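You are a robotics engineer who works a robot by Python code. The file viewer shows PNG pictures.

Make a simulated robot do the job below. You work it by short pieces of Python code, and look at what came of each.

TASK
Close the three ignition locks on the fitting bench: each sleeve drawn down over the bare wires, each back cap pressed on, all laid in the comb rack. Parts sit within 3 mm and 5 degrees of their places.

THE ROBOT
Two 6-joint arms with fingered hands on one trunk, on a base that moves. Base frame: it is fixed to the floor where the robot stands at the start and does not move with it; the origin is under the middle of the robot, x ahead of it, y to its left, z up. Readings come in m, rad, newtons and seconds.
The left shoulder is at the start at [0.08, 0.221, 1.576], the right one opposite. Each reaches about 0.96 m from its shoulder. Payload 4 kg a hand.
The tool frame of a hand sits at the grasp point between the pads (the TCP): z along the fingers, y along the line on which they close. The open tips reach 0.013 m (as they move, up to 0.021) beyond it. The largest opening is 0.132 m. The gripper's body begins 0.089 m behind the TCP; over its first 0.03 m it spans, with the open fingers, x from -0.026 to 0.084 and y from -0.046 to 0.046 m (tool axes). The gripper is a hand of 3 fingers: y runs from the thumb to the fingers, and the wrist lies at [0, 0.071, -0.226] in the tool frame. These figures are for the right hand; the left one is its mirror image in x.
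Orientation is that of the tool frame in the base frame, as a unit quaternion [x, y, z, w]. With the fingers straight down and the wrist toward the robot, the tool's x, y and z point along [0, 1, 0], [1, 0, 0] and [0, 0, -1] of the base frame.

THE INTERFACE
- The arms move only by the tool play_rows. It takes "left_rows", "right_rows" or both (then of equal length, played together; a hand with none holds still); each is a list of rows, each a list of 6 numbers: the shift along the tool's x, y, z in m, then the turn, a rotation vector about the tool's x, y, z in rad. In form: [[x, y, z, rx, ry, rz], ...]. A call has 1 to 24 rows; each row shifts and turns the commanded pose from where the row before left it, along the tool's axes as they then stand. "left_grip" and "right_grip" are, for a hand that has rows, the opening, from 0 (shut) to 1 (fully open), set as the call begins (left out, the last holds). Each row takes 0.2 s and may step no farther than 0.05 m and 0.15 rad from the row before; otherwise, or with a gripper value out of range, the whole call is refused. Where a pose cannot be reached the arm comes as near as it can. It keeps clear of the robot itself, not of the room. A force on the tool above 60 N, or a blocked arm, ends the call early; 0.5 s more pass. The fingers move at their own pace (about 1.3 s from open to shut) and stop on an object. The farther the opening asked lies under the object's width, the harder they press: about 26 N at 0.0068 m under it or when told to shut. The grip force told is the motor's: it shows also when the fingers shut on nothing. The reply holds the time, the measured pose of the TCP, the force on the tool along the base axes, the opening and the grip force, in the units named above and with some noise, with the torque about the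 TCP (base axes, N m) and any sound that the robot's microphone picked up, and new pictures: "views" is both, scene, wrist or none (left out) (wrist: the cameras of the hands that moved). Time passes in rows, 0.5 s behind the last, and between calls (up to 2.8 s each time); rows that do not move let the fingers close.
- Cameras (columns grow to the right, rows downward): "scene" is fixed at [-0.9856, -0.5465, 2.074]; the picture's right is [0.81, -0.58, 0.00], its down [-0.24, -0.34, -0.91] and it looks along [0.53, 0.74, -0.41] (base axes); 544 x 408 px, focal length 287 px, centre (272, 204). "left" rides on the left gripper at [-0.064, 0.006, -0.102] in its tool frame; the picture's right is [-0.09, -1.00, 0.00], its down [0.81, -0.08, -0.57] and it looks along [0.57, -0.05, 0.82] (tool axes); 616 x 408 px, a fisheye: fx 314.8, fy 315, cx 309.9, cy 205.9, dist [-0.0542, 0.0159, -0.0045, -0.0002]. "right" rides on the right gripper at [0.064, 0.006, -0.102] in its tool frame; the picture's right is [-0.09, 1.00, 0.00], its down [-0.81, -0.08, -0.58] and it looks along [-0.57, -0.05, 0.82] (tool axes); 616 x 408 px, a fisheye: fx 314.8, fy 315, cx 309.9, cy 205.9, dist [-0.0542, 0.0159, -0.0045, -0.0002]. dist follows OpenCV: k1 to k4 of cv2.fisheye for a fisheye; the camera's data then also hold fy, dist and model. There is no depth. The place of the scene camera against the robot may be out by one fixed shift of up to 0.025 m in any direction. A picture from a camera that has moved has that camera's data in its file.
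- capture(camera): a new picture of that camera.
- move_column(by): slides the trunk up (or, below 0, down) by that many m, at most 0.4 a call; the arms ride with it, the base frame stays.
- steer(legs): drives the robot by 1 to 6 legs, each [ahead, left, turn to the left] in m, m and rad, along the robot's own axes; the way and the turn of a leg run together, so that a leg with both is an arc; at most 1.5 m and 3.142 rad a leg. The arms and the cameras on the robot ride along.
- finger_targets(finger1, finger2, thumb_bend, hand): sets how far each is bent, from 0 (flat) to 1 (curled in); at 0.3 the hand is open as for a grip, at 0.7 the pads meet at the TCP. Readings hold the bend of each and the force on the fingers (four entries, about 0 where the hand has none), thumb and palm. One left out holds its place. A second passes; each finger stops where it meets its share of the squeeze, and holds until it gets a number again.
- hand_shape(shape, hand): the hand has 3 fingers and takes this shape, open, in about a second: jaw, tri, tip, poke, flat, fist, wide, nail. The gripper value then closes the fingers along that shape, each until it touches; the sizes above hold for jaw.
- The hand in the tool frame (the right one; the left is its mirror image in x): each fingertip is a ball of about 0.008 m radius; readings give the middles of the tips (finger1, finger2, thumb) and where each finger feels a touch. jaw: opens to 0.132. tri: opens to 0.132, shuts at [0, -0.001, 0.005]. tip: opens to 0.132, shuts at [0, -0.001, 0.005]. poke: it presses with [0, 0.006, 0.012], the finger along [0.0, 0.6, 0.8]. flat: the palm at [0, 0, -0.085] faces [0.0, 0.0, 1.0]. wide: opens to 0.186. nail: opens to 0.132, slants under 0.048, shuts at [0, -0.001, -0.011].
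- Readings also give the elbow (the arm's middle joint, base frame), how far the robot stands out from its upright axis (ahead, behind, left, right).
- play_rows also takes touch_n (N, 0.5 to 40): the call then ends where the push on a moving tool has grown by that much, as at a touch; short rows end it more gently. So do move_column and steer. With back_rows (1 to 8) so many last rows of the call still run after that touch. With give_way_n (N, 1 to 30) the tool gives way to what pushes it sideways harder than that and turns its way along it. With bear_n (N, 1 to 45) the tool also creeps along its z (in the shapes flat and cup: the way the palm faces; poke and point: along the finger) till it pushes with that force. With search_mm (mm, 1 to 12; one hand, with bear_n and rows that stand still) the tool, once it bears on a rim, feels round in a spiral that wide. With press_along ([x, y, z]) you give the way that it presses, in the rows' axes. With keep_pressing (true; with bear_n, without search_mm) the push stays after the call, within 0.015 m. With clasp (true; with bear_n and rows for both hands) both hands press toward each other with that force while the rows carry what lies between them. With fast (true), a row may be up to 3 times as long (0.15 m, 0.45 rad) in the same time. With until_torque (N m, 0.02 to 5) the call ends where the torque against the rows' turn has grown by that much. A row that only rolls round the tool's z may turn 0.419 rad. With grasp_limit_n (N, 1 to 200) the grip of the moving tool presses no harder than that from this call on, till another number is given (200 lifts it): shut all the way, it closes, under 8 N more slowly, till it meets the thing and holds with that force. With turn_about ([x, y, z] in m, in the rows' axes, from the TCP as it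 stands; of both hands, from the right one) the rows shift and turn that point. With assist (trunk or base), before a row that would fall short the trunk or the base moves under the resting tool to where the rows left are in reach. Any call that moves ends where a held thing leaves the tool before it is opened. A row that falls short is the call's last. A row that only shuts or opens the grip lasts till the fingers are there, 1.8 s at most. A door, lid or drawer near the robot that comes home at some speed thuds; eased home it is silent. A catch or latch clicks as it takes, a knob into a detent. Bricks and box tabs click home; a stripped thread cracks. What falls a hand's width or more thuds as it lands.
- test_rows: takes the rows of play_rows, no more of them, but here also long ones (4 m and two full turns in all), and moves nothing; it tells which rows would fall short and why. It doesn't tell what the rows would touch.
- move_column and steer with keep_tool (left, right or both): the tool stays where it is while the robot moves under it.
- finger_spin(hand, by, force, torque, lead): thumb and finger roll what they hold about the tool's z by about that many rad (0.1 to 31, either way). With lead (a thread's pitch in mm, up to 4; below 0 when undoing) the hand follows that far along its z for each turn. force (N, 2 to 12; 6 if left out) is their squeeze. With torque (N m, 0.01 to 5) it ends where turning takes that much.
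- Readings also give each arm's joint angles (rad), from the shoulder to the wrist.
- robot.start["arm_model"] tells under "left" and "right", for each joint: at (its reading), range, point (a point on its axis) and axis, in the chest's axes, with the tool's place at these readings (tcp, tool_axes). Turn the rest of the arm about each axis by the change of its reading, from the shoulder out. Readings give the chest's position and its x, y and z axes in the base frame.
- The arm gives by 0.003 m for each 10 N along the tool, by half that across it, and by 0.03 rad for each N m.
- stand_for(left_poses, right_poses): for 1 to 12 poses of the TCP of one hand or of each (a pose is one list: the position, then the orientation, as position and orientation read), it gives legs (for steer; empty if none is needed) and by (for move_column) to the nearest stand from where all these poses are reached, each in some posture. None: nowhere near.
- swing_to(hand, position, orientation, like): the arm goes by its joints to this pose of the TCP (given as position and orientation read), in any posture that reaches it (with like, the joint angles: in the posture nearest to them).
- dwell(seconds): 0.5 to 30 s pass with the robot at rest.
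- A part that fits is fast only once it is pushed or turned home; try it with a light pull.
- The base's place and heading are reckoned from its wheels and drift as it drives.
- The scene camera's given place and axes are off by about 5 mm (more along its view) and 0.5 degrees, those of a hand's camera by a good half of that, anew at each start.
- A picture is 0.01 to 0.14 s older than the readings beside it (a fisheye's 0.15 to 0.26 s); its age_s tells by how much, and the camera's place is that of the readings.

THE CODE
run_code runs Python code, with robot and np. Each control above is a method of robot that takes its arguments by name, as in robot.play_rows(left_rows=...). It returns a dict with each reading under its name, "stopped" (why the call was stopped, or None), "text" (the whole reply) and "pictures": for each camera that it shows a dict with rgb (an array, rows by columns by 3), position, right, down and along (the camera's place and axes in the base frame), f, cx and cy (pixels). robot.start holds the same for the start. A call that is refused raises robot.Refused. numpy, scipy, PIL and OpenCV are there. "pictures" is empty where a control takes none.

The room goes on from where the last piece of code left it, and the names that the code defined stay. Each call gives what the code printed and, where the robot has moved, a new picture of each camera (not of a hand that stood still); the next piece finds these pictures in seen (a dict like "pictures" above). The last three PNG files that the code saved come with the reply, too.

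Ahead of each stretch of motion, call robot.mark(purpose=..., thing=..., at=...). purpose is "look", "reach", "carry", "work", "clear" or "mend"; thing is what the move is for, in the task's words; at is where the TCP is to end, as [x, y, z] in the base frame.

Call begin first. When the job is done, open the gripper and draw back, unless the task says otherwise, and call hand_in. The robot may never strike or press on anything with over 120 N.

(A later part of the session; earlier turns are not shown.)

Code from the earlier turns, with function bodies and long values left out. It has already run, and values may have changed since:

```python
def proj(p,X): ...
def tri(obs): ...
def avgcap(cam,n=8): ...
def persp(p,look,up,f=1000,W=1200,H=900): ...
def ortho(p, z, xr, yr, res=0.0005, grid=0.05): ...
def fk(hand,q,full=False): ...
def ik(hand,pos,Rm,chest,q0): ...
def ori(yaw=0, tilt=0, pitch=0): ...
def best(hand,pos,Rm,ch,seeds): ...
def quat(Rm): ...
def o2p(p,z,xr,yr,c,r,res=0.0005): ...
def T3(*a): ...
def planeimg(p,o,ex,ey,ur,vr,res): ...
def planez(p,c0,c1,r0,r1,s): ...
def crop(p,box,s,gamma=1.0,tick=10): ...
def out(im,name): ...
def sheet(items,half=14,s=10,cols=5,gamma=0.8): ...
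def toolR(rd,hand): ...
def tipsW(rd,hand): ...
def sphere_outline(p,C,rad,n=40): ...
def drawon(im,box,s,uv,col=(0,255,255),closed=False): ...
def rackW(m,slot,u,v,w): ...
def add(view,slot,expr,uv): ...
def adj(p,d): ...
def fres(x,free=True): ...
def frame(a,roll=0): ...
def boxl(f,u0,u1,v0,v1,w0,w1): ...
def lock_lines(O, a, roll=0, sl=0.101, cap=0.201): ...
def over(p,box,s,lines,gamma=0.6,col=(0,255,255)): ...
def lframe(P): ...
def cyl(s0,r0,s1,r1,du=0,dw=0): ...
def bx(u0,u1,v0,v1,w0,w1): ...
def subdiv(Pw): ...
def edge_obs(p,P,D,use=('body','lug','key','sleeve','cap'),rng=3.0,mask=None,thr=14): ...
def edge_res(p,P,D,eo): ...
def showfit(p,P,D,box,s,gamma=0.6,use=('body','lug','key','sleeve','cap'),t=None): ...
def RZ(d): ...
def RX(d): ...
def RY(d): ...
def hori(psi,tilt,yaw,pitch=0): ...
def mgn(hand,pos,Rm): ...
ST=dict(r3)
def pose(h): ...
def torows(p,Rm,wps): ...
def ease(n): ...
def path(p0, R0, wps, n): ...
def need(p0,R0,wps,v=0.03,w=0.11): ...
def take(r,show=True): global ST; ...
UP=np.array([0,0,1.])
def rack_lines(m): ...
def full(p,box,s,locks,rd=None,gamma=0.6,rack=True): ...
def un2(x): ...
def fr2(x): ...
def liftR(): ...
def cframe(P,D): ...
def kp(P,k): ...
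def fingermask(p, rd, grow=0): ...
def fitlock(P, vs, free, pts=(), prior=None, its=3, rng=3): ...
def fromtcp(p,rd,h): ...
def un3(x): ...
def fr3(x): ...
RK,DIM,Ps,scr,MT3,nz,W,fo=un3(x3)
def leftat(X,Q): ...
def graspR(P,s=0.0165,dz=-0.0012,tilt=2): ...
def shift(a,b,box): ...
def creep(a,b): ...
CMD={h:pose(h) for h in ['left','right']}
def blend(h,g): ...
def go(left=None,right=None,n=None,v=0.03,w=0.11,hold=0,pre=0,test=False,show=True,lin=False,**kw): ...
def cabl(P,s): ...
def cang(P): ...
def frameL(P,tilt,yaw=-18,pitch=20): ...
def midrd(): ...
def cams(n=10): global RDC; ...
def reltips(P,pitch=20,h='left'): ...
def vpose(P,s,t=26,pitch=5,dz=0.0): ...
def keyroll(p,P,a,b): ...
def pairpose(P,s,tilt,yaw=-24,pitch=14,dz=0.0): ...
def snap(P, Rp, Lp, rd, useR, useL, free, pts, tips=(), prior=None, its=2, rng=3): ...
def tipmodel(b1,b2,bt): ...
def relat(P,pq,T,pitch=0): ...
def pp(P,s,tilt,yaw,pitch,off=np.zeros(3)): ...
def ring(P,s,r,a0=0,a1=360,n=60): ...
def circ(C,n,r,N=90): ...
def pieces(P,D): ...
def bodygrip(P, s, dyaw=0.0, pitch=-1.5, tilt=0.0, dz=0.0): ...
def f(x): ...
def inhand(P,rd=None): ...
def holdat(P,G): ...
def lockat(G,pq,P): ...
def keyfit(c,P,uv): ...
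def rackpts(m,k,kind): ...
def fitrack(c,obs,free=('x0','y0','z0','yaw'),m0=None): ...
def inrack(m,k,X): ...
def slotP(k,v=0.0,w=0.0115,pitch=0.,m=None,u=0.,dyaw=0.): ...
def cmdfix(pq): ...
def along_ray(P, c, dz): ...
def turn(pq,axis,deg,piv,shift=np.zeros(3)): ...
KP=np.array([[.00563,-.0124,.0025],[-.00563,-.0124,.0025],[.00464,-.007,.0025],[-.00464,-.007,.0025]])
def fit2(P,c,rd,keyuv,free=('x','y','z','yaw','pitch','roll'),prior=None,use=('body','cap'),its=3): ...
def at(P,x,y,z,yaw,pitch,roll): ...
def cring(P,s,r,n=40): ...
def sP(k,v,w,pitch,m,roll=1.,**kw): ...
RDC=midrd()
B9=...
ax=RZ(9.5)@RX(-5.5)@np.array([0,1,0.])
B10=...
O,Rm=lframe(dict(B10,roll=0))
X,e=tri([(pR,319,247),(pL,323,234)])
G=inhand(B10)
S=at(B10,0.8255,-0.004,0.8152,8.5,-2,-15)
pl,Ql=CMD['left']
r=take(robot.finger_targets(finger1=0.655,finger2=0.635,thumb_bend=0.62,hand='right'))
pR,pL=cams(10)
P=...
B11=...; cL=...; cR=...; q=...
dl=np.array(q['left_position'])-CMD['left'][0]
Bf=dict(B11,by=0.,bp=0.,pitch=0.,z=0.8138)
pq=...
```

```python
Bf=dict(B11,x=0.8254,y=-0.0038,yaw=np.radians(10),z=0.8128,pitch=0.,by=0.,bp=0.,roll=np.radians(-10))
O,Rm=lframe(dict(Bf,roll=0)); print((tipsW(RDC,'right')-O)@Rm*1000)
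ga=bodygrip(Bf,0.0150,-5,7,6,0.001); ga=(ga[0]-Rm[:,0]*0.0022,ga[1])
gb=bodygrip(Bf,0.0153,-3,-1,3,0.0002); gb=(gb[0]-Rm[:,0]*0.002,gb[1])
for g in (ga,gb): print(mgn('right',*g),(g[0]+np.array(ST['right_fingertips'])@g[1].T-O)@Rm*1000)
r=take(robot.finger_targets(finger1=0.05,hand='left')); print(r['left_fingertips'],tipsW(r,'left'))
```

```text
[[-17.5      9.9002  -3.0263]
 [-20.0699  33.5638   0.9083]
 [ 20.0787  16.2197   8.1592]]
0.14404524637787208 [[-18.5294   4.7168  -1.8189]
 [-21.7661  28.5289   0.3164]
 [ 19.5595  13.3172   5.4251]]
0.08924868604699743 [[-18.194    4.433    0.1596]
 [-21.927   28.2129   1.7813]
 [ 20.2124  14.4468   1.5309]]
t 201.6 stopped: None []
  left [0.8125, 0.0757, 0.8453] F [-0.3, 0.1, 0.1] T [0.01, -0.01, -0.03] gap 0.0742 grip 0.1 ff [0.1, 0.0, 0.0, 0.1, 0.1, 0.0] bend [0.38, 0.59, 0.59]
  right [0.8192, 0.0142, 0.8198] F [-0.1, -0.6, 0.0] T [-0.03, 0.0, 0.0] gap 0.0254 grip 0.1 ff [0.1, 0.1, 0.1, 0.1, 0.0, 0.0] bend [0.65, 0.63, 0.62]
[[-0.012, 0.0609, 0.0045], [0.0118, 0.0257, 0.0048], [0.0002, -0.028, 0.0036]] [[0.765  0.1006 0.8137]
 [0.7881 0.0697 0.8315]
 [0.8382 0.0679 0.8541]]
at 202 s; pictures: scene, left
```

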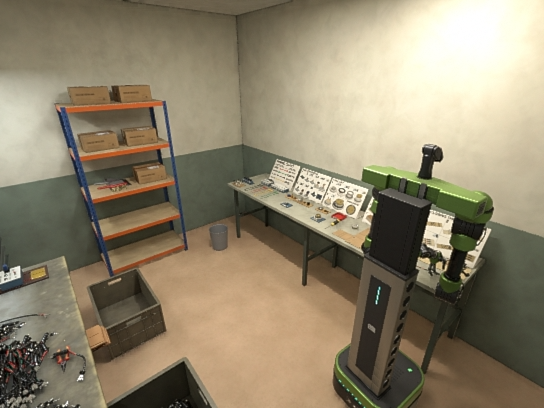

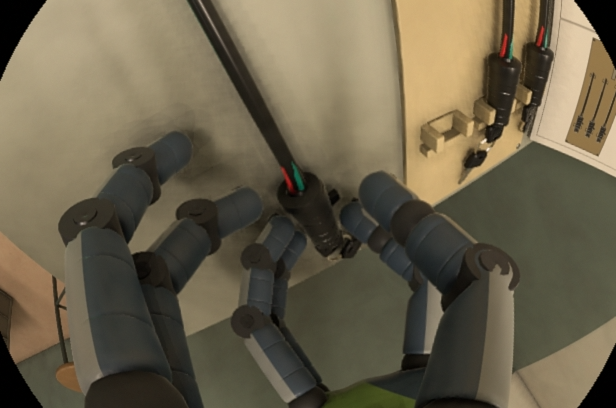

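```python
import inspect
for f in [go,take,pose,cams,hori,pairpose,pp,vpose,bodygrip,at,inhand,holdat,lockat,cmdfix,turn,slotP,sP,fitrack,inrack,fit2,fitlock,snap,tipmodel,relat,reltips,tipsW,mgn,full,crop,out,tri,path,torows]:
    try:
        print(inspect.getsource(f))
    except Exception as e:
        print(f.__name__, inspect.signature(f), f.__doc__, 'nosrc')
print(DIM)
print(ST.keys())
```

```text
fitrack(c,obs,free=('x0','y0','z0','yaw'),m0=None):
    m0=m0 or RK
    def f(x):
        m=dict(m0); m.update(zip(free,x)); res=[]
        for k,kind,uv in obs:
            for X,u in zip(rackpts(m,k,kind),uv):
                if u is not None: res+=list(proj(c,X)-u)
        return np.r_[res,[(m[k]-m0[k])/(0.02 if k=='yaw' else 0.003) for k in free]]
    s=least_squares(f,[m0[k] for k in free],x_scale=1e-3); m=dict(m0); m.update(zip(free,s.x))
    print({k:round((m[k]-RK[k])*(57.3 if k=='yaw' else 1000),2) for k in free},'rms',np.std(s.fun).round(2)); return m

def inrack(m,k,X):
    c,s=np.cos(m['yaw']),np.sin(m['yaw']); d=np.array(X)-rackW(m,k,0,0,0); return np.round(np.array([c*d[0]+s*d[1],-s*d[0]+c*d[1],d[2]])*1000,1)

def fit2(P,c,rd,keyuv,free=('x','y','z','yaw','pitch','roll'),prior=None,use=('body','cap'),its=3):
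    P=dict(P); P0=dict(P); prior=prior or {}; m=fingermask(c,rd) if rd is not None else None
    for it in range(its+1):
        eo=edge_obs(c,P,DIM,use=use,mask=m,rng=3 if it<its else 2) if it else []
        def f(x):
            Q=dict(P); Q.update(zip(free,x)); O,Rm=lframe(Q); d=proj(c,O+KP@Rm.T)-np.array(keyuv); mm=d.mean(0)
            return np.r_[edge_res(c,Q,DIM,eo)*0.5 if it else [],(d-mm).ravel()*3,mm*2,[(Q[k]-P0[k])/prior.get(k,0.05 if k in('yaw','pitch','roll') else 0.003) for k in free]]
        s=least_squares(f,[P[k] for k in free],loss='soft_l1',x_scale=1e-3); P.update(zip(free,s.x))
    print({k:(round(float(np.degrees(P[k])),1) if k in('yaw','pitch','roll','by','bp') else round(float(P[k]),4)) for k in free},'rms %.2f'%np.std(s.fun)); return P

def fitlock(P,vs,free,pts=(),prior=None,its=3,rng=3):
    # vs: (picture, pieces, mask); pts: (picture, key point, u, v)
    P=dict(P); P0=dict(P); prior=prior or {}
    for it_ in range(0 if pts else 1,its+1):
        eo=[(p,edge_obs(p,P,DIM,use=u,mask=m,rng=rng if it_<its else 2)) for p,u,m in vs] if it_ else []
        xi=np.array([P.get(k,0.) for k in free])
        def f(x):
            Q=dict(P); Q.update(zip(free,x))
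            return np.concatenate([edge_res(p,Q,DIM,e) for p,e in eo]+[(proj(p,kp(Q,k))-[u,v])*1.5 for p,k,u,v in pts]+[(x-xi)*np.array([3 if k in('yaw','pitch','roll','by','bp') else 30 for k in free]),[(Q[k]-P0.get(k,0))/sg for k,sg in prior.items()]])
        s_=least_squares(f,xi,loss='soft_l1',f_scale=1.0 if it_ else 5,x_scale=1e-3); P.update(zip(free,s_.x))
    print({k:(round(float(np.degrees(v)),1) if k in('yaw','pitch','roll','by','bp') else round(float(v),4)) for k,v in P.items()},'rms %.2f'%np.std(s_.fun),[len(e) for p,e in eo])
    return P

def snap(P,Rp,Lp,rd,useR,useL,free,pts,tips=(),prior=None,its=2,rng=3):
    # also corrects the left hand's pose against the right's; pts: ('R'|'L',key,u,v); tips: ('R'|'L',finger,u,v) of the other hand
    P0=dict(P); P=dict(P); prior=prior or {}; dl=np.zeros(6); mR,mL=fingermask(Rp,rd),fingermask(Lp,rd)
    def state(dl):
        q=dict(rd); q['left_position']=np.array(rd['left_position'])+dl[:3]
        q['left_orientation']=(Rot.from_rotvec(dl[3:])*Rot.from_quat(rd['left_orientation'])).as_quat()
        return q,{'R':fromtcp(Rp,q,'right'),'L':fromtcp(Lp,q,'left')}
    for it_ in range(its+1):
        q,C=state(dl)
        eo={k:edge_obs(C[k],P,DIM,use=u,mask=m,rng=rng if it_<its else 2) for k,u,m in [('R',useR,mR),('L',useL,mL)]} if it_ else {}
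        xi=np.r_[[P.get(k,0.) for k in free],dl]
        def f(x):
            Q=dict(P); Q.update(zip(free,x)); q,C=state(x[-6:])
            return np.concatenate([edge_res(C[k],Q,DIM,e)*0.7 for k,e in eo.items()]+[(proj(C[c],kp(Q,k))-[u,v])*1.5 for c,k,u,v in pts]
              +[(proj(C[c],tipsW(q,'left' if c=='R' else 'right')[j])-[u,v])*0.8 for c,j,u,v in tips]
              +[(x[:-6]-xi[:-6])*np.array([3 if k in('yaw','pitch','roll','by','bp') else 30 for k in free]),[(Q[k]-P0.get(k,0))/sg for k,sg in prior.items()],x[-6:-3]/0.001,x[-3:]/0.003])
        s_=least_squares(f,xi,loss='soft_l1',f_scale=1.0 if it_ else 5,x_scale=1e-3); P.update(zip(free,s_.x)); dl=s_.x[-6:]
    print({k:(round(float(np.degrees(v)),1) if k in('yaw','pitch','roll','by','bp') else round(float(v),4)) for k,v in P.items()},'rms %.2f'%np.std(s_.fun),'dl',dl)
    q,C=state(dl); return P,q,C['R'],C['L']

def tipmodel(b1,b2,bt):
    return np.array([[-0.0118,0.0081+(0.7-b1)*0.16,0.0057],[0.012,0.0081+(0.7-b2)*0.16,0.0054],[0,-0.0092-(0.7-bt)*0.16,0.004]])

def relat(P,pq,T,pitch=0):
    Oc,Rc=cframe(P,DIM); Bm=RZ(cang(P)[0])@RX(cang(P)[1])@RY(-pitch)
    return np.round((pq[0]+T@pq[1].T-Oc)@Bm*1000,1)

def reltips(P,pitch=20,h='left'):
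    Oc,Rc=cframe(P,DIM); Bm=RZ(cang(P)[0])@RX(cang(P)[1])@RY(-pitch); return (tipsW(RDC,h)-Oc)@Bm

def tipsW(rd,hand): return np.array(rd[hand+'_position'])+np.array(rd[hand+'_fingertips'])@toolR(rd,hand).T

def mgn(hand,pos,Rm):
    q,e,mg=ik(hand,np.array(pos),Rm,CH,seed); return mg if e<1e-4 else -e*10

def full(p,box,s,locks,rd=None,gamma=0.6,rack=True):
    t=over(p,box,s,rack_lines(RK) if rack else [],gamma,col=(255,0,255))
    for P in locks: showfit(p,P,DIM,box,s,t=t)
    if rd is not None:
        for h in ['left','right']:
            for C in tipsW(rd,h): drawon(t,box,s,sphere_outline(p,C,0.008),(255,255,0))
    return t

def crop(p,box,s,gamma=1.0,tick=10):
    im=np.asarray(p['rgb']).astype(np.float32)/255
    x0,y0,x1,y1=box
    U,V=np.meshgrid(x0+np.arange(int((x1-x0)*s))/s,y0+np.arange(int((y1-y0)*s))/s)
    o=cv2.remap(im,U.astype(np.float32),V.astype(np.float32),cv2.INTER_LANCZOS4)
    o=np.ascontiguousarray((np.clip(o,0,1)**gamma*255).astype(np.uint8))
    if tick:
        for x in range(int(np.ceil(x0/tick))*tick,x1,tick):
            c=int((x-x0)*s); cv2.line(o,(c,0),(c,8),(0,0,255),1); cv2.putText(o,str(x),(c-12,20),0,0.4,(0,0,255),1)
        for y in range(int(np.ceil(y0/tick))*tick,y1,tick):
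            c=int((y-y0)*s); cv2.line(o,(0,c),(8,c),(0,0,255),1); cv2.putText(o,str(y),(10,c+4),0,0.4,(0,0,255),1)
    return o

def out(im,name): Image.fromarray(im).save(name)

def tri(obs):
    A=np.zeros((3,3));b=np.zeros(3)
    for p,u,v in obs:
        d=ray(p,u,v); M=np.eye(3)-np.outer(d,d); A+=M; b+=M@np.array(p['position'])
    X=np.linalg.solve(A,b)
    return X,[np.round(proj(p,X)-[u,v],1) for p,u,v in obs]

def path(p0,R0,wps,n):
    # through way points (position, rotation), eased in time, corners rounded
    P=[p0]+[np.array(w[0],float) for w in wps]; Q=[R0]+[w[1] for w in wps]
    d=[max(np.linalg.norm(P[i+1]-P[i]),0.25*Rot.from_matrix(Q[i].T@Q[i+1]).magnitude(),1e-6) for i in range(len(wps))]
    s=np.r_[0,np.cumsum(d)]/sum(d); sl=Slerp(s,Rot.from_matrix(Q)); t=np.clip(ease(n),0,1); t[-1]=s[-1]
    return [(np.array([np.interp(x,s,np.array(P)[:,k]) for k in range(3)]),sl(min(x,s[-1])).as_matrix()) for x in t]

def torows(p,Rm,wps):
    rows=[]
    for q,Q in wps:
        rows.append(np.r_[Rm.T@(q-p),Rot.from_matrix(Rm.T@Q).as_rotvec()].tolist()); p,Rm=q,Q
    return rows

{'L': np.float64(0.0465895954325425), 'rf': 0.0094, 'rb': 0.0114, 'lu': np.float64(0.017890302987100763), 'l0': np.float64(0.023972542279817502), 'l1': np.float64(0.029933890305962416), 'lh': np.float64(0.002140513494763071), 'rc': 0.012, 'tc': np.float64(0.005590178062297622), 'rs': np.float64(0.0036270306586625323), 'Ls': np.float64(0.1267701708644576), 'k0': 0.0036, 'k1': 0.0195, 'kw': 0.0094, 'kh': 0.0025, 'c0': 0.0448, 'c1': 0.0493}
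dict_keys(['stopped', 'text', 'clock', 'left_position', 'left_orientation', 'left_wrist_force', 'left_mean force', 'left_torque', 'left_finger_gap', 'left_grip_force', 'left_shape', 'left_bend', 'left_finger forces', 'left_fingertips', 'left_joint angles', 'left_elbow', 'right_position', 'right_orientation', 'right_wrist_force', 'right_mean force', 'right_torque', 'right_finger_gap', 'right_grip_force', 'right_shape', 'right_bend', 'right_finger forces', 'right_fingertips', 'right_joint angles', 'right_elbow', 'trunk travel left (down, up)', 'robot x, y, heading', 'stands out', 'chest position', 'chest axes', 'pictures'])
at 202 s; pictures: none, as the robot has not moved
```

```python
pR,pL=cams()
for h in ['left','right']:
    print(h,np.round(RDC[h+'_position'],4),RDC[h+'_bend'],np.round(tipsW(RDC,h),4).tolist(),RDC[h+'_finger forces'],RDC[h+'_wrist_force'])
print(Bf)
out(np.vstack([pR['rgb'],pL['rgb']]),'a.png')
out(full(pR,(160,60,460,330),3,[Bf],RDC),'b.png')
out(full(pL,(160,60,460,330),3,[Bf],RDC),'c.png')
```

```text
Traceback (most recent call last):
  File "code165", line 4, in <module>
    print(h,np.round(RDC[h+'_position'],4),RDC[h+'_bend'],np.round(tipsW(RDC,h),4).tolist(),RDC[h+'_finger forces'],RDC[h+'_wrist_force'])
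                                           ~~~^^^^^^^^^^^
KeyError: 'left_bend'
at 202 s; pictures: none, as the robot has not moved
```

```python
for h in ['left','right']:
    print(h,np.round(RDC[h+'_position'],4),ST[h+'_bend'],np.round(tipsW(RDC,h),4).tolist(),ST[h+'_finger forces'],ST[h+'_wrist_force'])
print(Bf)
out(np.vstack([pR['rgb'],pL['rgb']]).astype(np.uint8),'a.png')
out(full(pR,(160,60,460,330),3,[Bf],RDC),'b.png')
out(full(pL,(160,60,460,330),3,[Bf],RDC),'c.png')
```

```text
left [0.8124 0.076  0.8458] [0.38, 0.59, 0.59] [[0.7649, 0.1008, 0.8142], [0.788, 0.0699, 0.832], [0.8381, 0.0681, 0.8546]] [0.1, 0.0, 0.0, 0.1, 0.1, 0.0] [-0.3, 0.1, 0.1]
right [0.8195 0.0139 0.8196] [0.65, 0.63, 0.62] [[0.8064, 0.0029, 0.8098], [0.7998, 0.0258, 0.8138], [0.8424, 0.0157, 0.821]] [0.1, 0.1, 0.1, 0.1, 0.0, 0.0] [-0.1, -0.6, 0.0]
{'x': 0.8254, 'y': -0.0038, 'z': 0.8128, 'yaw': np.float64(0.17453292519943295), 'pitch': 0.0, 'roll': np.float64(-0.17453292519943295), 'sl': 0.053, 'cap': 0.0448, 'cu': 0, 'cw': 0, 'by': 0.0, 'bp': 0.0, 'shut': 1}
at 202 s; pictures: a.png, b.png, c.png
```

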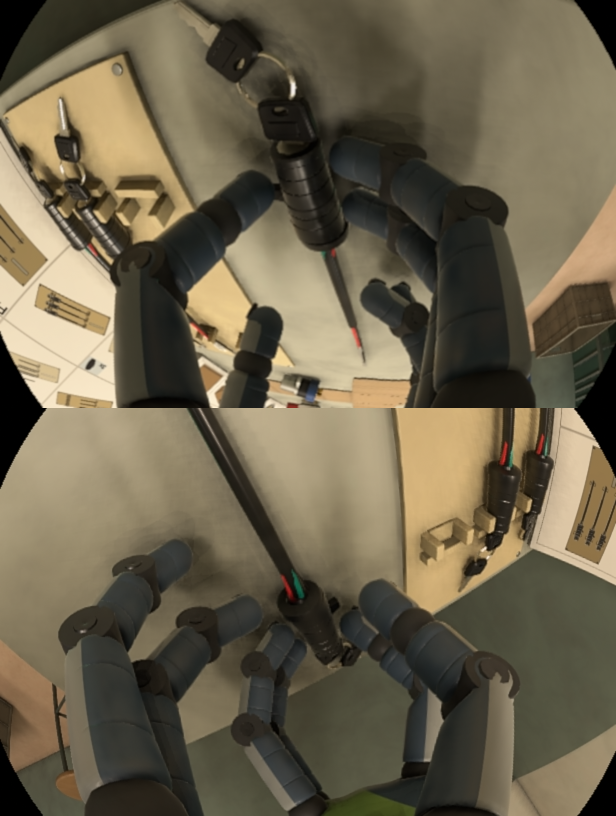

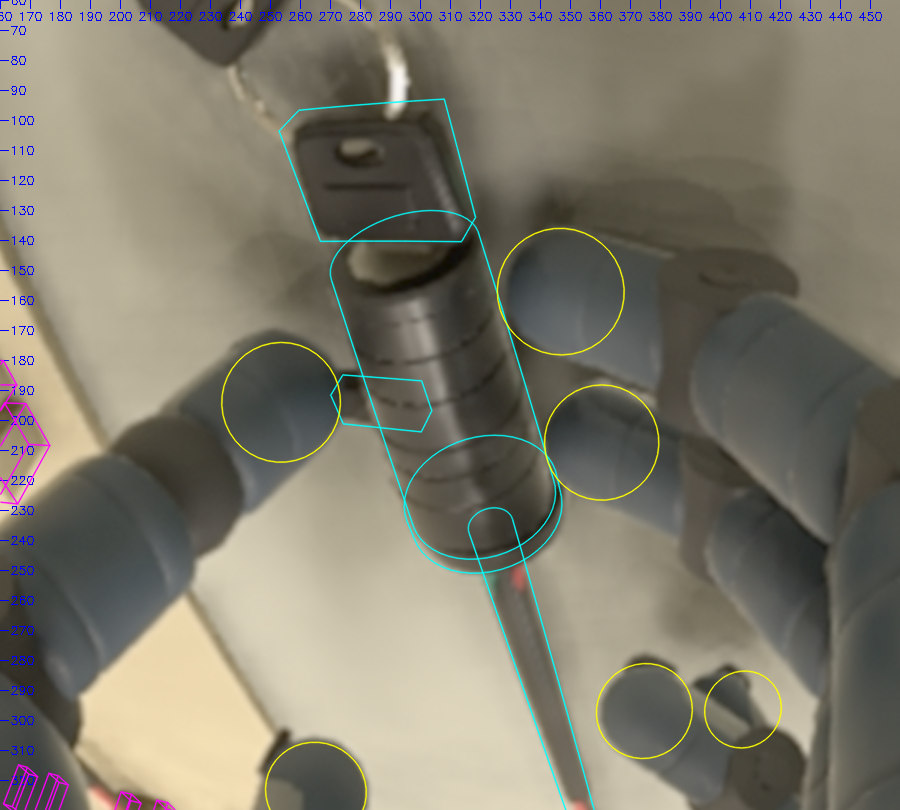

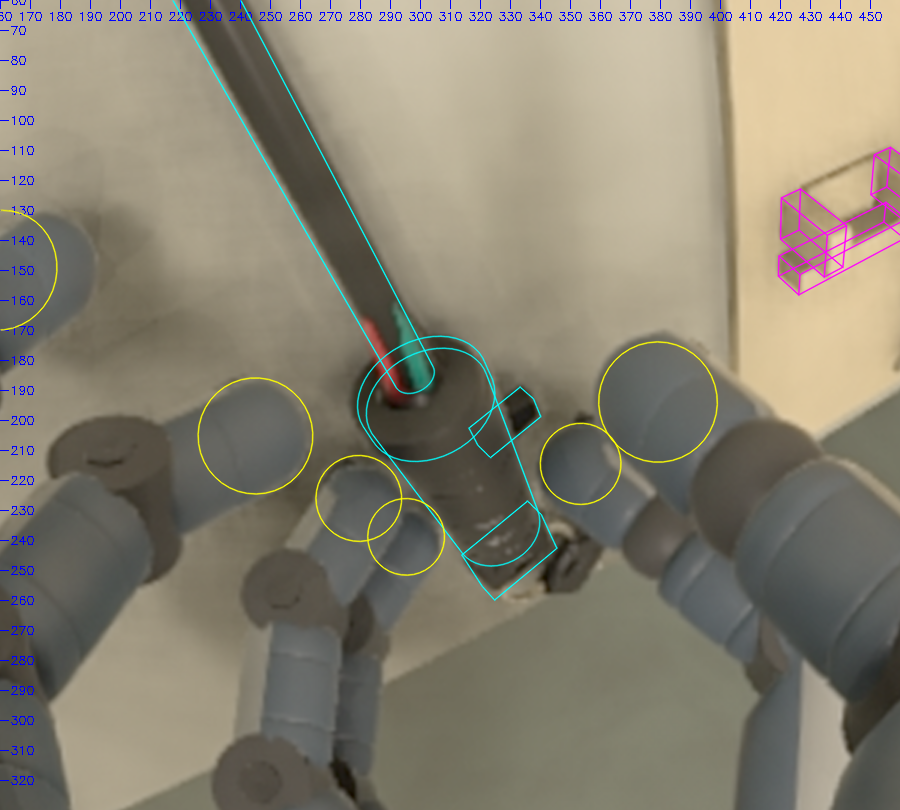

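```python
c=robot.capture(camera='left'); print([k for k in c.keys()])
print(c.get('text')[:1500])
```

```text
['stopped', 'text', 'taken', 'pictures']
taken
at 202 s; pictures: none, as the robot has not moved
```

```python
print(np.round(ga[0],4),np.round(gb[0],4))
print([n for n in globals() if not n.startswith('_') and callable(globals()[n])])
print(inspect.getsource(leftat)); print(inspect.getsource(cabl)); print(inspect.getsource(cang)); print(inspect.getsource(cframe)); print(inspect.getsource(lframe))
for tilt,pitch in [(-14,0),(-14,3),(-16,0),(-16,3),(-18,3),(-16,-3)]:
    a=pairpose(Bf,0.070,tilt,-24,pitch)
    print(tilt,pitch,np.round(a[0],4),round(mgn('left',*a),3),np.round(a[0]+tipmodel(0.6,0.69,0.69)@a[1].T,4)[:,2])
```

```text
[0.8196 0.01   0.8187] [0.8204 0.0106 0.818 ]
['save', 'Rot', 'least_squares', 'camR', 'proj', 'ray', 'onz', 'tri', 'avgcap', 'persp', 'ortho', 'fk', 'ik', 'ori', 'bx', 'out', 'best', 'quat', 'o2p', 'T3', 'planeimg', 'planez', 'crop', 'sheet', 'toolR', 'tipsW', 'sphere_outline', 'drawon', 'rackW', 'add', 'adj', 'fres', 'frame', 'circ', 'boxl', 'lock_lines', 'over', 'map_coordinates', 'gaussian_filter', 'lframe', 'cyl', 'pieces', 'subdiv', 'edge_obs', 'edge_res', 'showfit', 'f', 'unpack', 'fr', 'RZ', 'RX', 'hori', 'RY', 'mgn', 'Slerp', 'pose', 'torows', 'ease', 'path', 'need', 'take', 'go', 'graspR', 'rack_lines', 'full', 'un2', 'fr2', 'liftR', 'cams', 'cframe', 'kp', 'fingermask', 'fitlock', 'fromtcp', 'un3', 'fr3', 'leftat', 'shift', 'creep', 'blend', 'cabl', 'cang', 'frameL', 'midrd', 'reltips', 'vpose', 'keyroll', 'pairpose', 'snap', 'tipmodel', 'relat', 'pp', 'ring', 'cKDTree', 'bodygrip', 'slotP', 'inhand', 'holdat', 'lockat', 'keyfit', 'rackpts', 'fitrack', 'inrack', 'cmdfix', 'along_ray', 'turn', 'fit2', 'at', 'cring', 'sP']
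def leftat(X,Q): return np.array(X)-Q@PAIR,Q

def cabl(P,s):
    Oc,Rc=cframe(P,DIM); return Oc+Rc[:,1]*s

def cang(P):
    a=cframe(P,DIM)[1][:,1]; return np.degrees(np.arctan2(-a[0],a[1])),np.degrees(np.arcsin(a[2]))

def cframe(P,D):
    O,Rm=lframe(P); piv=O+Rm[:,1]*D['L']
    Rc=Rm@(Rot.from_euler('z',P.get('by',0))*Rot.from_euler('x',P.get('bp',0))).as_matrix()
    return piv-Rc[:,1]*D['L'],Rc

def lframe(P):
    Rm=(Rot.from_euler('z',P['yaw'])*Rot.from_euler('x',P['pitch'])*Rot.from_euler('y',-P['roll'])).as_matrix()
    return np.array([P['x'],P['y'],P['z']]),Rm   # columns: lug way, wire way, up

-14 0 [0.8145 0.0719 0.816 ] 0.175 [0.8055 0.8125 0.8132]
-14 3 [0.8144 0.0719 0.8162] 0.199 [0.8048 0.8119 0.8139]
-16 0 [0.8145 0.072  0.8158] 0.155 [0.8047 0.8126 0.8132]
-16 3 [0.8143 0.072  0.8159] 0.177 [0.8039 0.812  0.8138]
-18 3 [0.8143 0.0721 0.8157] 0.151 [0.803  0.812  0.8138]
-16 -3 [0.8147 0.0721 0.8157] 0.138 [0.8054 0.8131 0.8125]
at 202 s; pictures: none, as the robot has not moved
```

```python
la=pairpose(Bf,0.074,-15,-24,12,dz=-0.026); lb=pairpose(Bf,0.072,-14,-24,2,dz=-0.016)
print(np.round(la[0],4),np.round(lb[0],4),mgn('left',*la),mgn('left',*lb))
robot.mark(purpose='mend',thing='ignition lock B, new grip at its front',at=gb[0].tolist())
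r=go(left=[la],right=[ga],n=3)
print(np.round(tipsW(ST,'left'),4),ST['left_fingertips'],np.round(tipsW(ST,'right'),4))
if r and r['stopped'] is None:
    r=go(left=[lb],right=[gb],n=3,right_grip=0.21)
    print(np.round(tipsW(ST,'left'),4),ST['left_fingertips'],np.round(tipsW(ST,'right'),4))
pR,pL=cams()
out(full(pR,(160,60,460,330),3,[Bf],RDC),'b.png')
out(full(pL,(160,60,460,330),3,[Bf],RDC),'c.png')
```

```text
[0.8131 0.0758 0.8424] [0.8141 0.0739 0.8321] 0.26251512229446305 0.18227045044241796
t 202.9 stopped: None ["left joints allow a turn about the tool's z of: [0.0, -2.269]", "right joints allow a turn about the tool's z of: [1.92, 0.0]"]
  left [0.8133, 0.077, 0.8427] F [-0.6, -0.9, 0.0] T [-0.03, 0.01, -0.01] gap 0.0997 grip 0.1 ff [0.1, 0.1, 0.0, 0.1, 0.1, 0.0] bend [0.19, 0.59, 0.59]
  right [0.8189, 0.0106, 0.8188] F [-0.2, 0.2, 0.2] T [-0.02, 0.02, 0.03] gap 0.0255 grip 0.1 ff [0.0, 0.0, 0.0, 0.0, 0.0, 0.1] bend [0.65, 0.63, 0.62]
  err left [0.2 1.2 0.3] [ 0.14 -0.11 -0.04]
  err right [-0.7  0.6  0.1] [0.19 0.08 0.02]
[[0.7364 0.109  0.8187]
 [0.7873 0.0709 0.8323]
 [0.84   0.0694 0.8476]] [[-0.0116, 0.0858, -0.0031], [0.0118, 0.0257, 0.0048], [0.0002, -0.028, 0.0036]] [[ 0.8056 -0.0017  0.8111]
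 [ 0.7983  0.0212  0.8133]
 [ 0.8417  0.0133  0.8183]]
t 204.3 stopped: None ["left joints allow a turn about the tool's z of: [0.0, -1.047]", "right joints allow a turn about the tool's z of: [1.047, 0.0]"]
  left [0.8147, 0.0735, 0.8309] F [-0.3, -0.3, -0.2] T [-0.04, 0.01, -0.03] gap 0.1138 grip 0.1 ff [0.1, 0.0, 0.0, 0.0, 0.1, 0.0] bend [0.04, 0.59, 0.59]
  right [0.8205, 0.0123, 0.8179] F [-0.1, 0.2, 0.4] T [0.01, 0.01, 0.04] gap 0.0272 grip 0.0 ff [0.0, 0.1, 0.0, 0.0, 0.2, 0.0] bend [0.62, 0.62, 0.62]
  err left [ 0.6 -0.4 -1.2] [ 0.04 -0.12 -0.15]
  err right [ 0.1  1.7 -0.1] [ 0.13  0.29 -0.24]
[[0.7203 0.1108 0.8249]
 [0.7873 0.0672 0.8253]
 [0.8419 0.0659 0.8311]] [[-0.0122, 0.1004, -0.0101], [0.0118, 0.0257, 0.0048], [0.0002, -0.028, 0.0036]] [[ 0.7995 -0.0021  0.8129]
 [ 0.7971  0.0221  0.8138]
 [ 0.8429  0.0155  0.8141]]
at 204 s; pictures: scene, right, left, b.png, c.png
```

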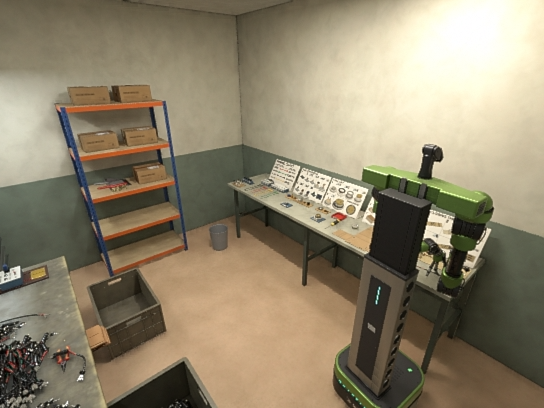

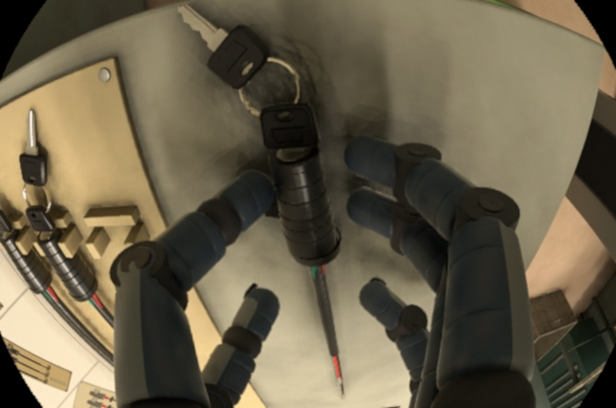

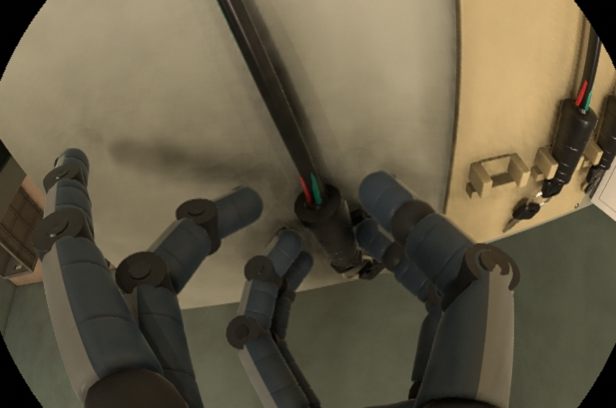

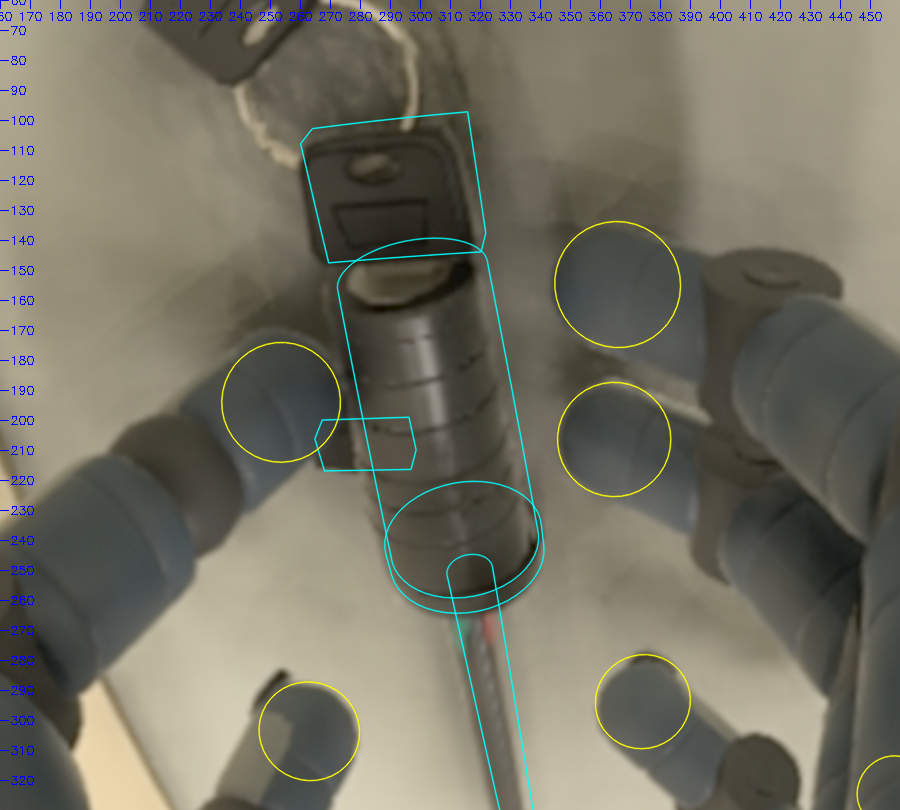

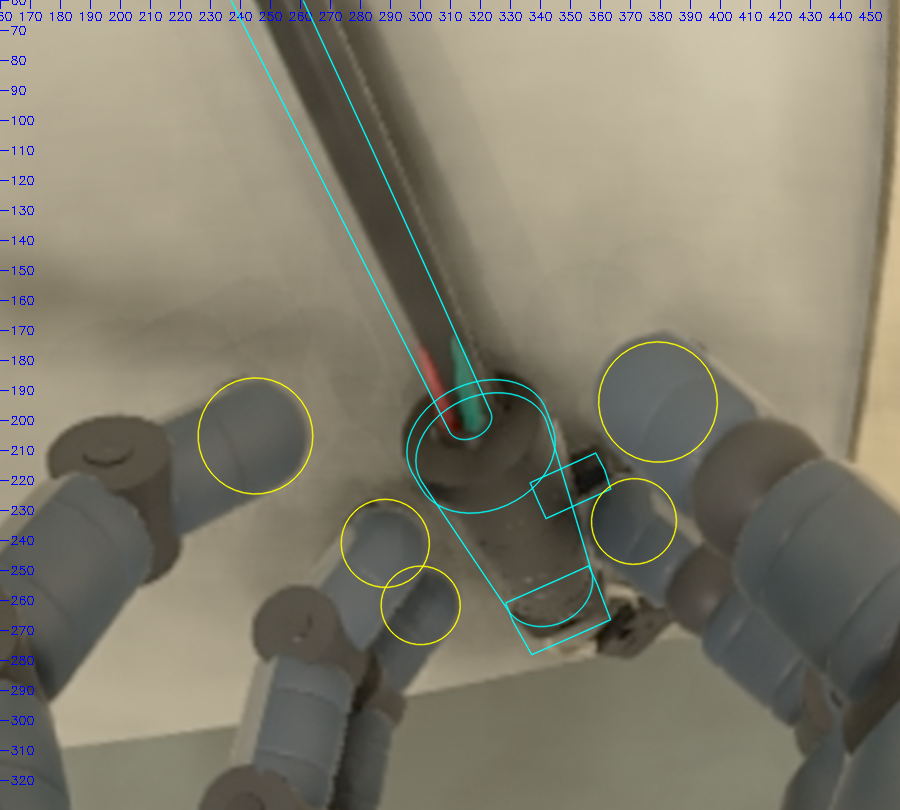

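```python
print(KP); O,Rm=lframe(Bf); print(np.round(proj(pR,O+KP@Rm.T),1))
t=crop(pR,(235,85,355,225),7,0.55); out(t,'a.png')
B1,q,cR,cL=snap(Bf,pR,pL,RDC,('body','cap','sleeve'),('sleeve',),('x','y','yaw'),[],prior={'y':0.002})
out(full(cR,(200,80,400,300),4,[B1],q),'b.png')
O,Rm=lframe(B1); print(np.round((tipsW(RDC,'right')-O)@RZ(np.degrees(B1['yaw']))*1000,1))
```

```text
[[ 0.0056 -0.0124  0.0025]
 [-0.0056 -0.0124  0.0025]
 [ 0.0046 -0.007   0.0025]
 [-0.0046 -0.007   0.0025]]
[[274.4 124.9]
 [305.9 122. ]
 [280.  138.2]
 [305.5 136.2]]
{'x': 0.8249, 'y': -0.0029, 'z': 0.8128, 'yaw': 9.0, 'pitch': 0.0, 'roll': -10.0, 'sl': 0.053, 'cap': 0.0448, 'cu': 0.0, 'cw': 0.0, 'by': 0.0, 'bp': 0.0, 'shut': 1.0} rms 0.43 dl [0. 0. 0. 0. 0. 0.]
[[-25.    4.1   0.2]
 [-23.7  28.3   1. ]
 [ 20.6  14.7   1.4]]
at 204 s; pictures: a.png, b.png
```

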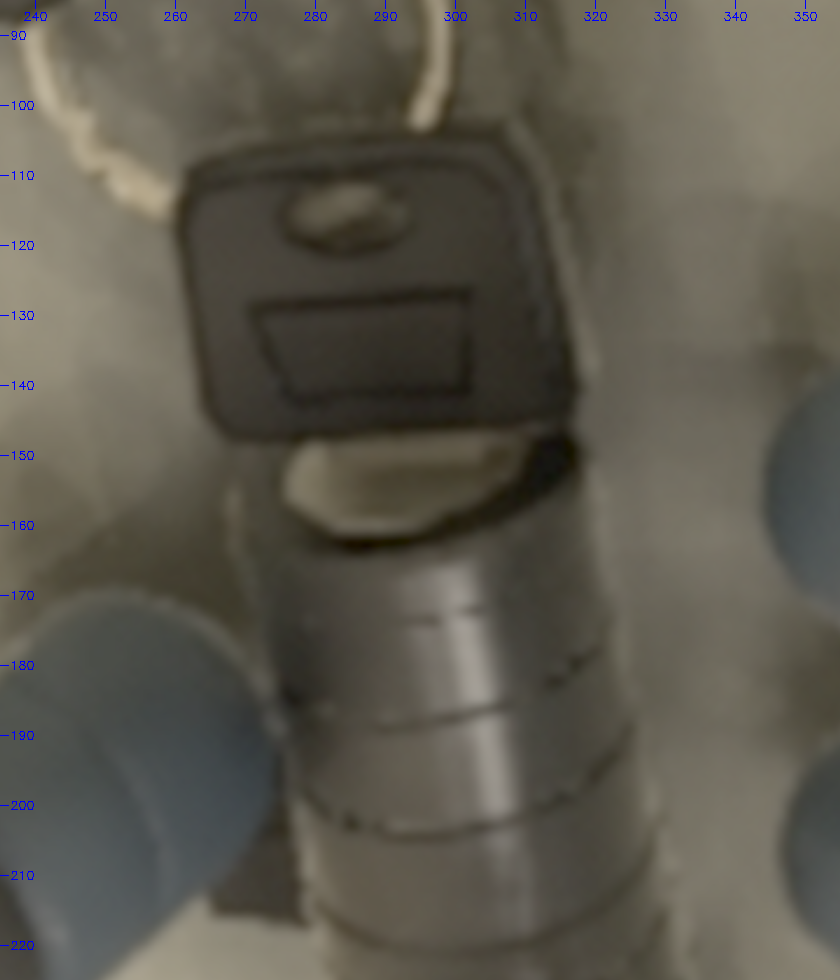

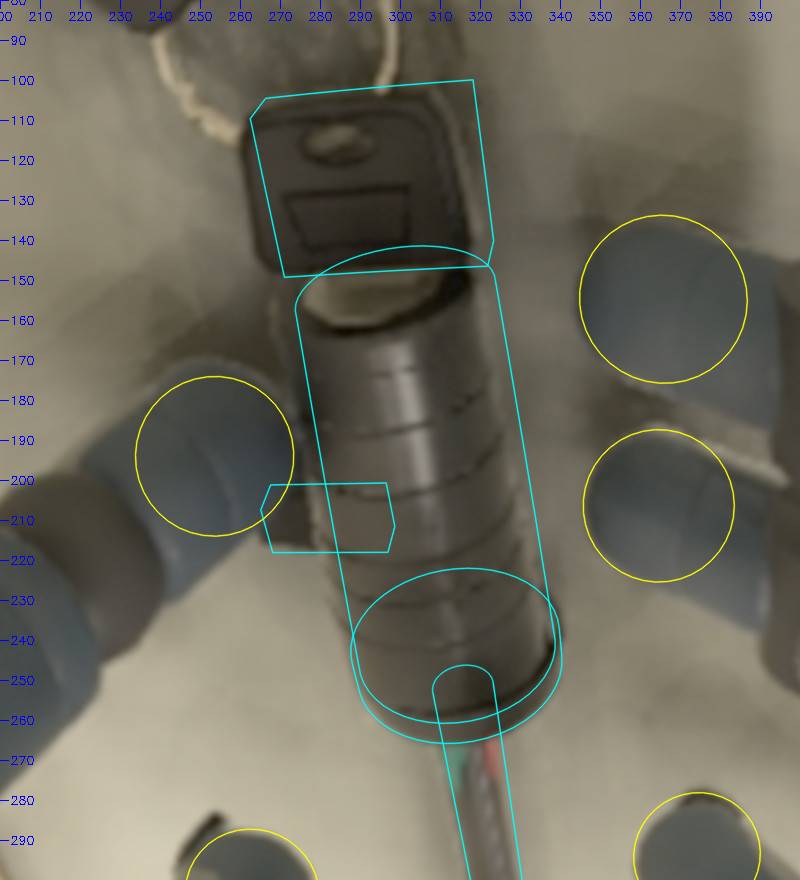

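```python
B1=fit2(Bf,pR,RDC,[(270.6,128.4),(302.3,126.4),(276.4,142.6),(302.0,141.0)],free=('x','y','z','yaw','pitch','roll'),prior={'z':0.001,'pitch':0.02})
out(full(pR,(200,80,400,300),4,[B1],RDC),'b.png')
out(full(pL,(240,120,420,300),5,[B1],RDC),'c.png')
O,Rm=lframe(B1); print(np.round((tipsW(RDC,'right')-O)@RZ(np.degrees(B1['yaw']))*1000,1))
```

```text
{'x': 0.8265, 'y': -0.0029, 'z': 0.814, 'yaw': 10.6, 'pitch': -1.2, 'roll': -11.3} rms 0.55
[[-26.5   5.   -1. ]
 [-24.5  29.3  -0.2]
 [ 19.4  14.5   0.2]]
at 204 s; pictures: b.png, c.png
```

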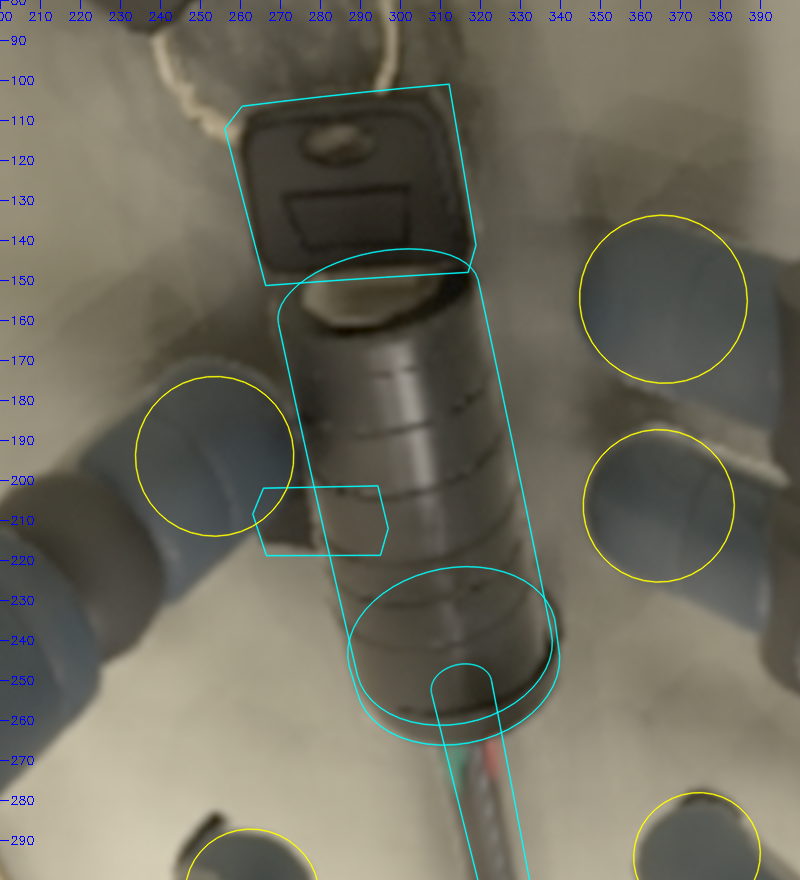

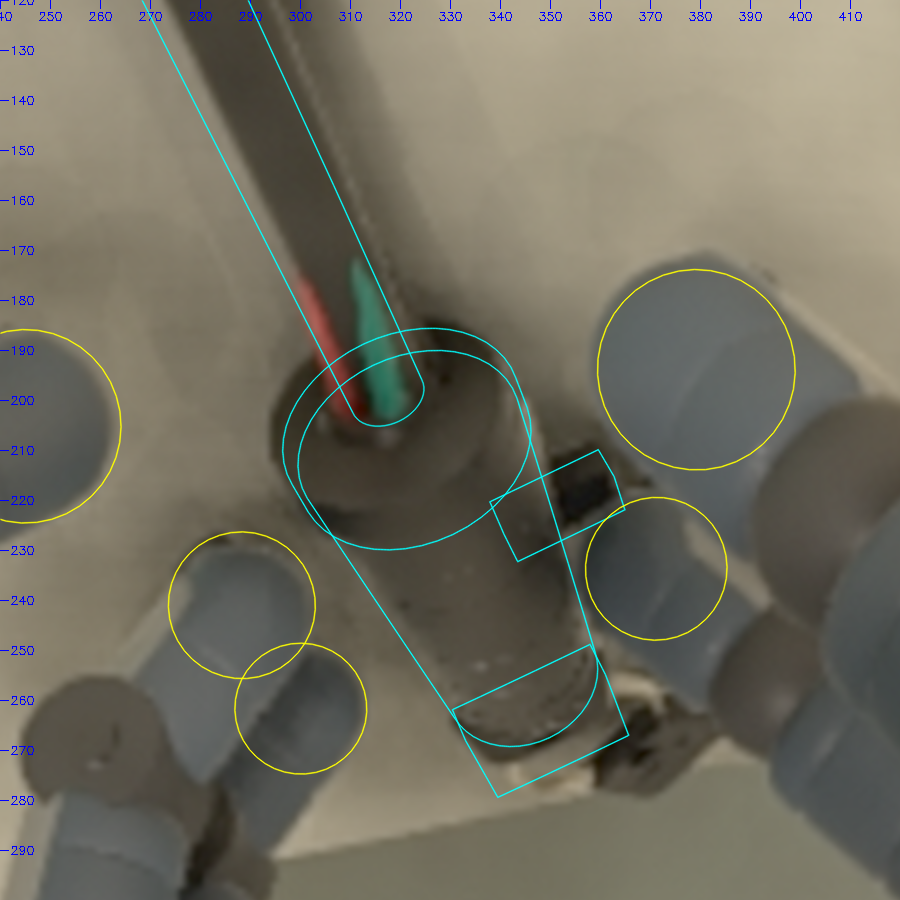

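```python
robot.mark(purpose='reach',thing='ignition lock B',at=CMD['right'][0].tolist())
r=take(robot.play_rows(right_rows=[[0.]*6],grasp_limit_n=20),False)
r=take(robot.finger_targets(finger1=0.75,finger2=0.75,thumb_bend=0.75,hand='right'))
print(r.get('right_touch'))
pR,pL=cams()
B2=dict(B1,x=B1['x']-0.003,roll=np.radians(5))
O,Rm=lframe(B2); print(np.round(proj(pR,O+KP@Rm.T),1))
out(crop(pR,(235,85,365,285),5,0.55),'a.png')
out(crop(pL,(240,120,420,300),5,0.55),'c.png')
```

```text
t 205.6 stopped: None []
  left [0.8137, 0.0741, 0.8314] F [-0.5, -0.2, -0.6] T [-0.02, -0.04, 0.01] gap 0.1136 grip 0.1 ff [0.0, 0.1, 0.0, 0.0, 0.1, 0.0] bend [0.04, 0.59, 0.59]
  right [0.8208, 0.0124, 0.8184] F [0.4, -0.3, 1.2] T [0.06, 0.0, 0.0] gap 0.0177 grip 14.1 ff [7.3, 7.0, 0.0, 0.0, 14.5, 0.0] bend [0.68, 0.66, 0.67]
[[0.011, 0.0079, 0.0043], [-0.0117, 0.01, 0.0045], [0.0, -0.0106, 0.0067]]
[[281.4 130.2]
 [313.6 123.8]
 [287.2 143.2]
 [313.2 138. ]]
at 206 s; pictures: scene, right, a.png, c.png
```

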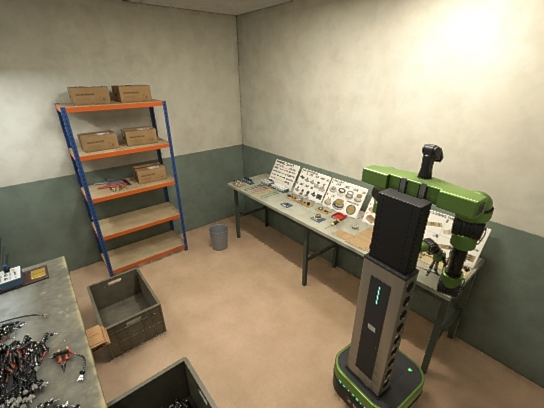

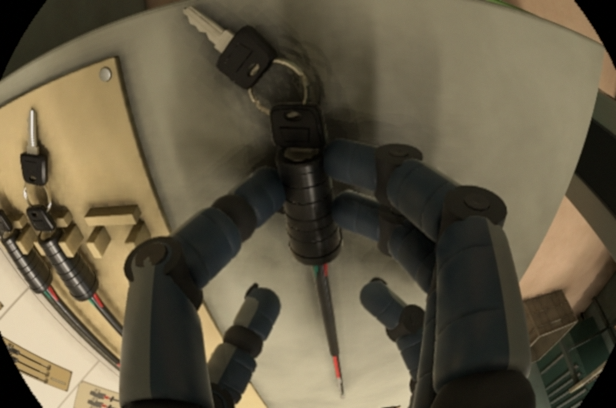

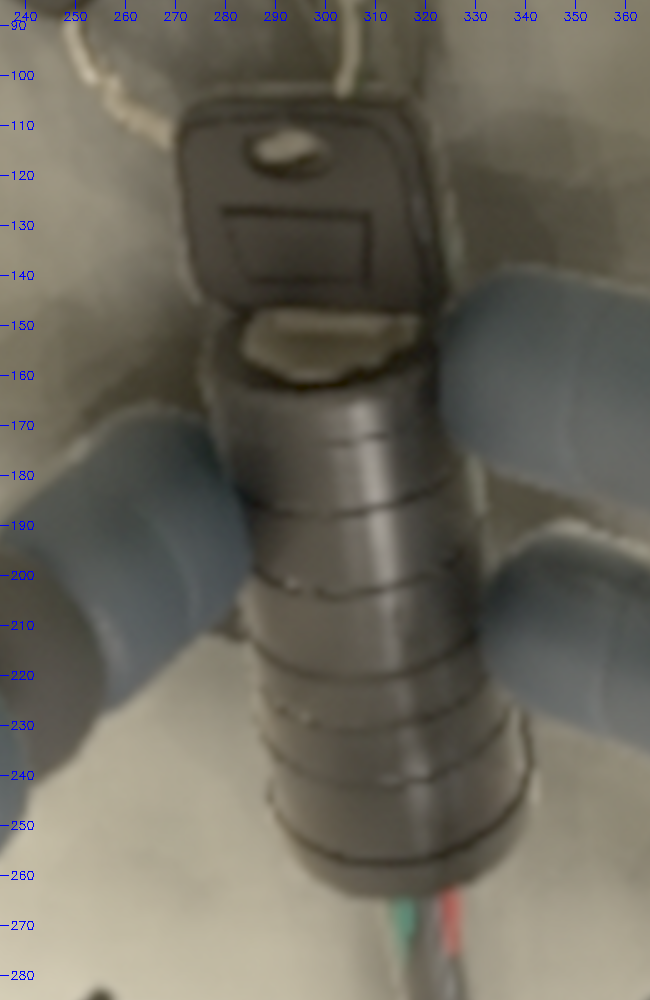

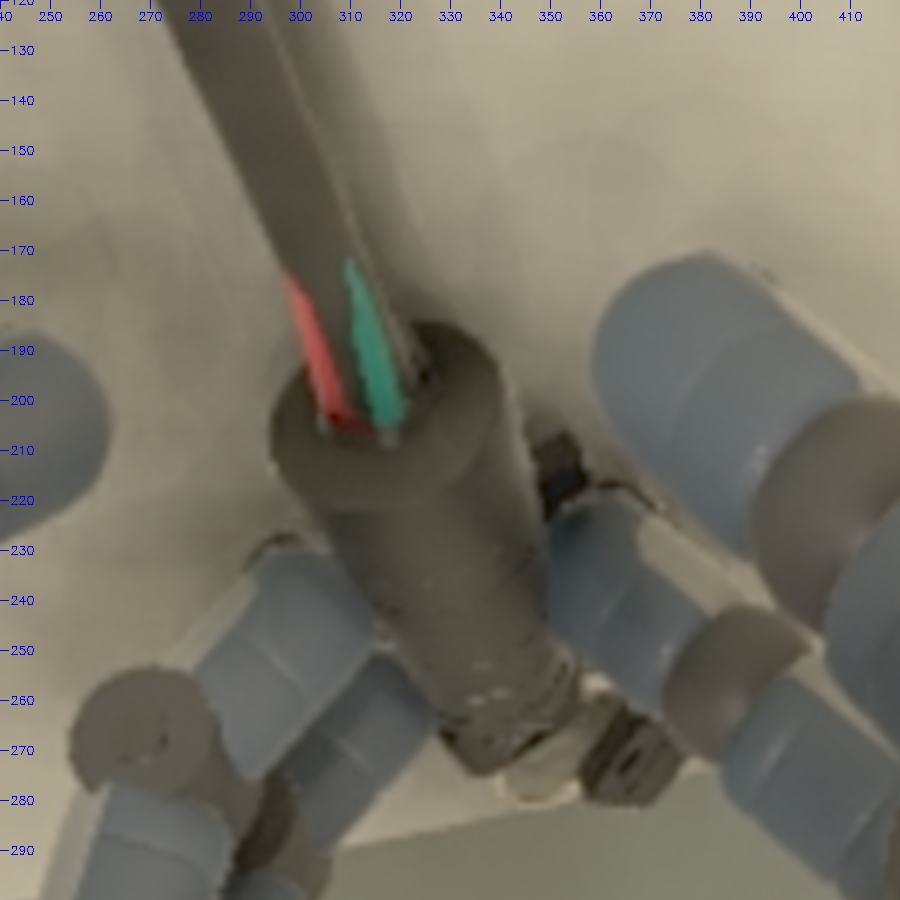

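```python
B2=fit2(dict(B1,x=B1['x']-0.002,roll=np.radians(-18),yaw=np.radians(8)),pR,RDC,[(279.0,127.0),(309.0,128.0),(283.6,141.0),(308.6,142.0)],free=('x','y','z','yaw','pitch','roll'),prior={'z':0.001,'pitch':0.02,'roll':0.3})
B3,q,cR,cL=snap(B2,pR,pL,RDC,('body','cap','sleeve'),('cap','body','sleeve'),('by','bp'),[])
out(full(cR,(200,80,420,400),3,[B3],q),'b.png')
out(full(cL,(220,60,420,300),4,[B3],q),'c.png')
O,Rm=lframe(B2); print(np.round((tipsW(RDC,'right')-O)@RZ(np.degrees(B2['yaw']))*1000,1)); print(cang(B3),cabl(B3,0.0493))
```

```text
{'x': 0.8241, 'y': -0.0028, 'z': 0.8141, 'yaw': 8.7, 'pitch': -2.0, 'roll': -20.5} rms 0.40
{'x': 0.8241, 'y': -0.0028, 'z': 0.8141, 'yaw': 8.7, 'pitch': -2.0, 'roll': -20.5, 'sl': 0.053, 'cap': 0.0448, 'cu': 0.0, 'cw': 0.0, 'by': 0.3, 'bp': -0.3, 'shut': 1.0} rms 0.33 dl [ 0.0009 -0.0001  0.0008 -0.0003 -0.0002 -0.0001]
[[-14.7   3.3  -0.3]
 [-16.1  27.8   1.5]
 [ 16.   14.1  -1.8]]
(np.float64(8.983004073318146), np.float64(-2.1330351583892706)) [0.8166 0.0459 0.8123]
at 206 s; pictures: b.png, c.png
```

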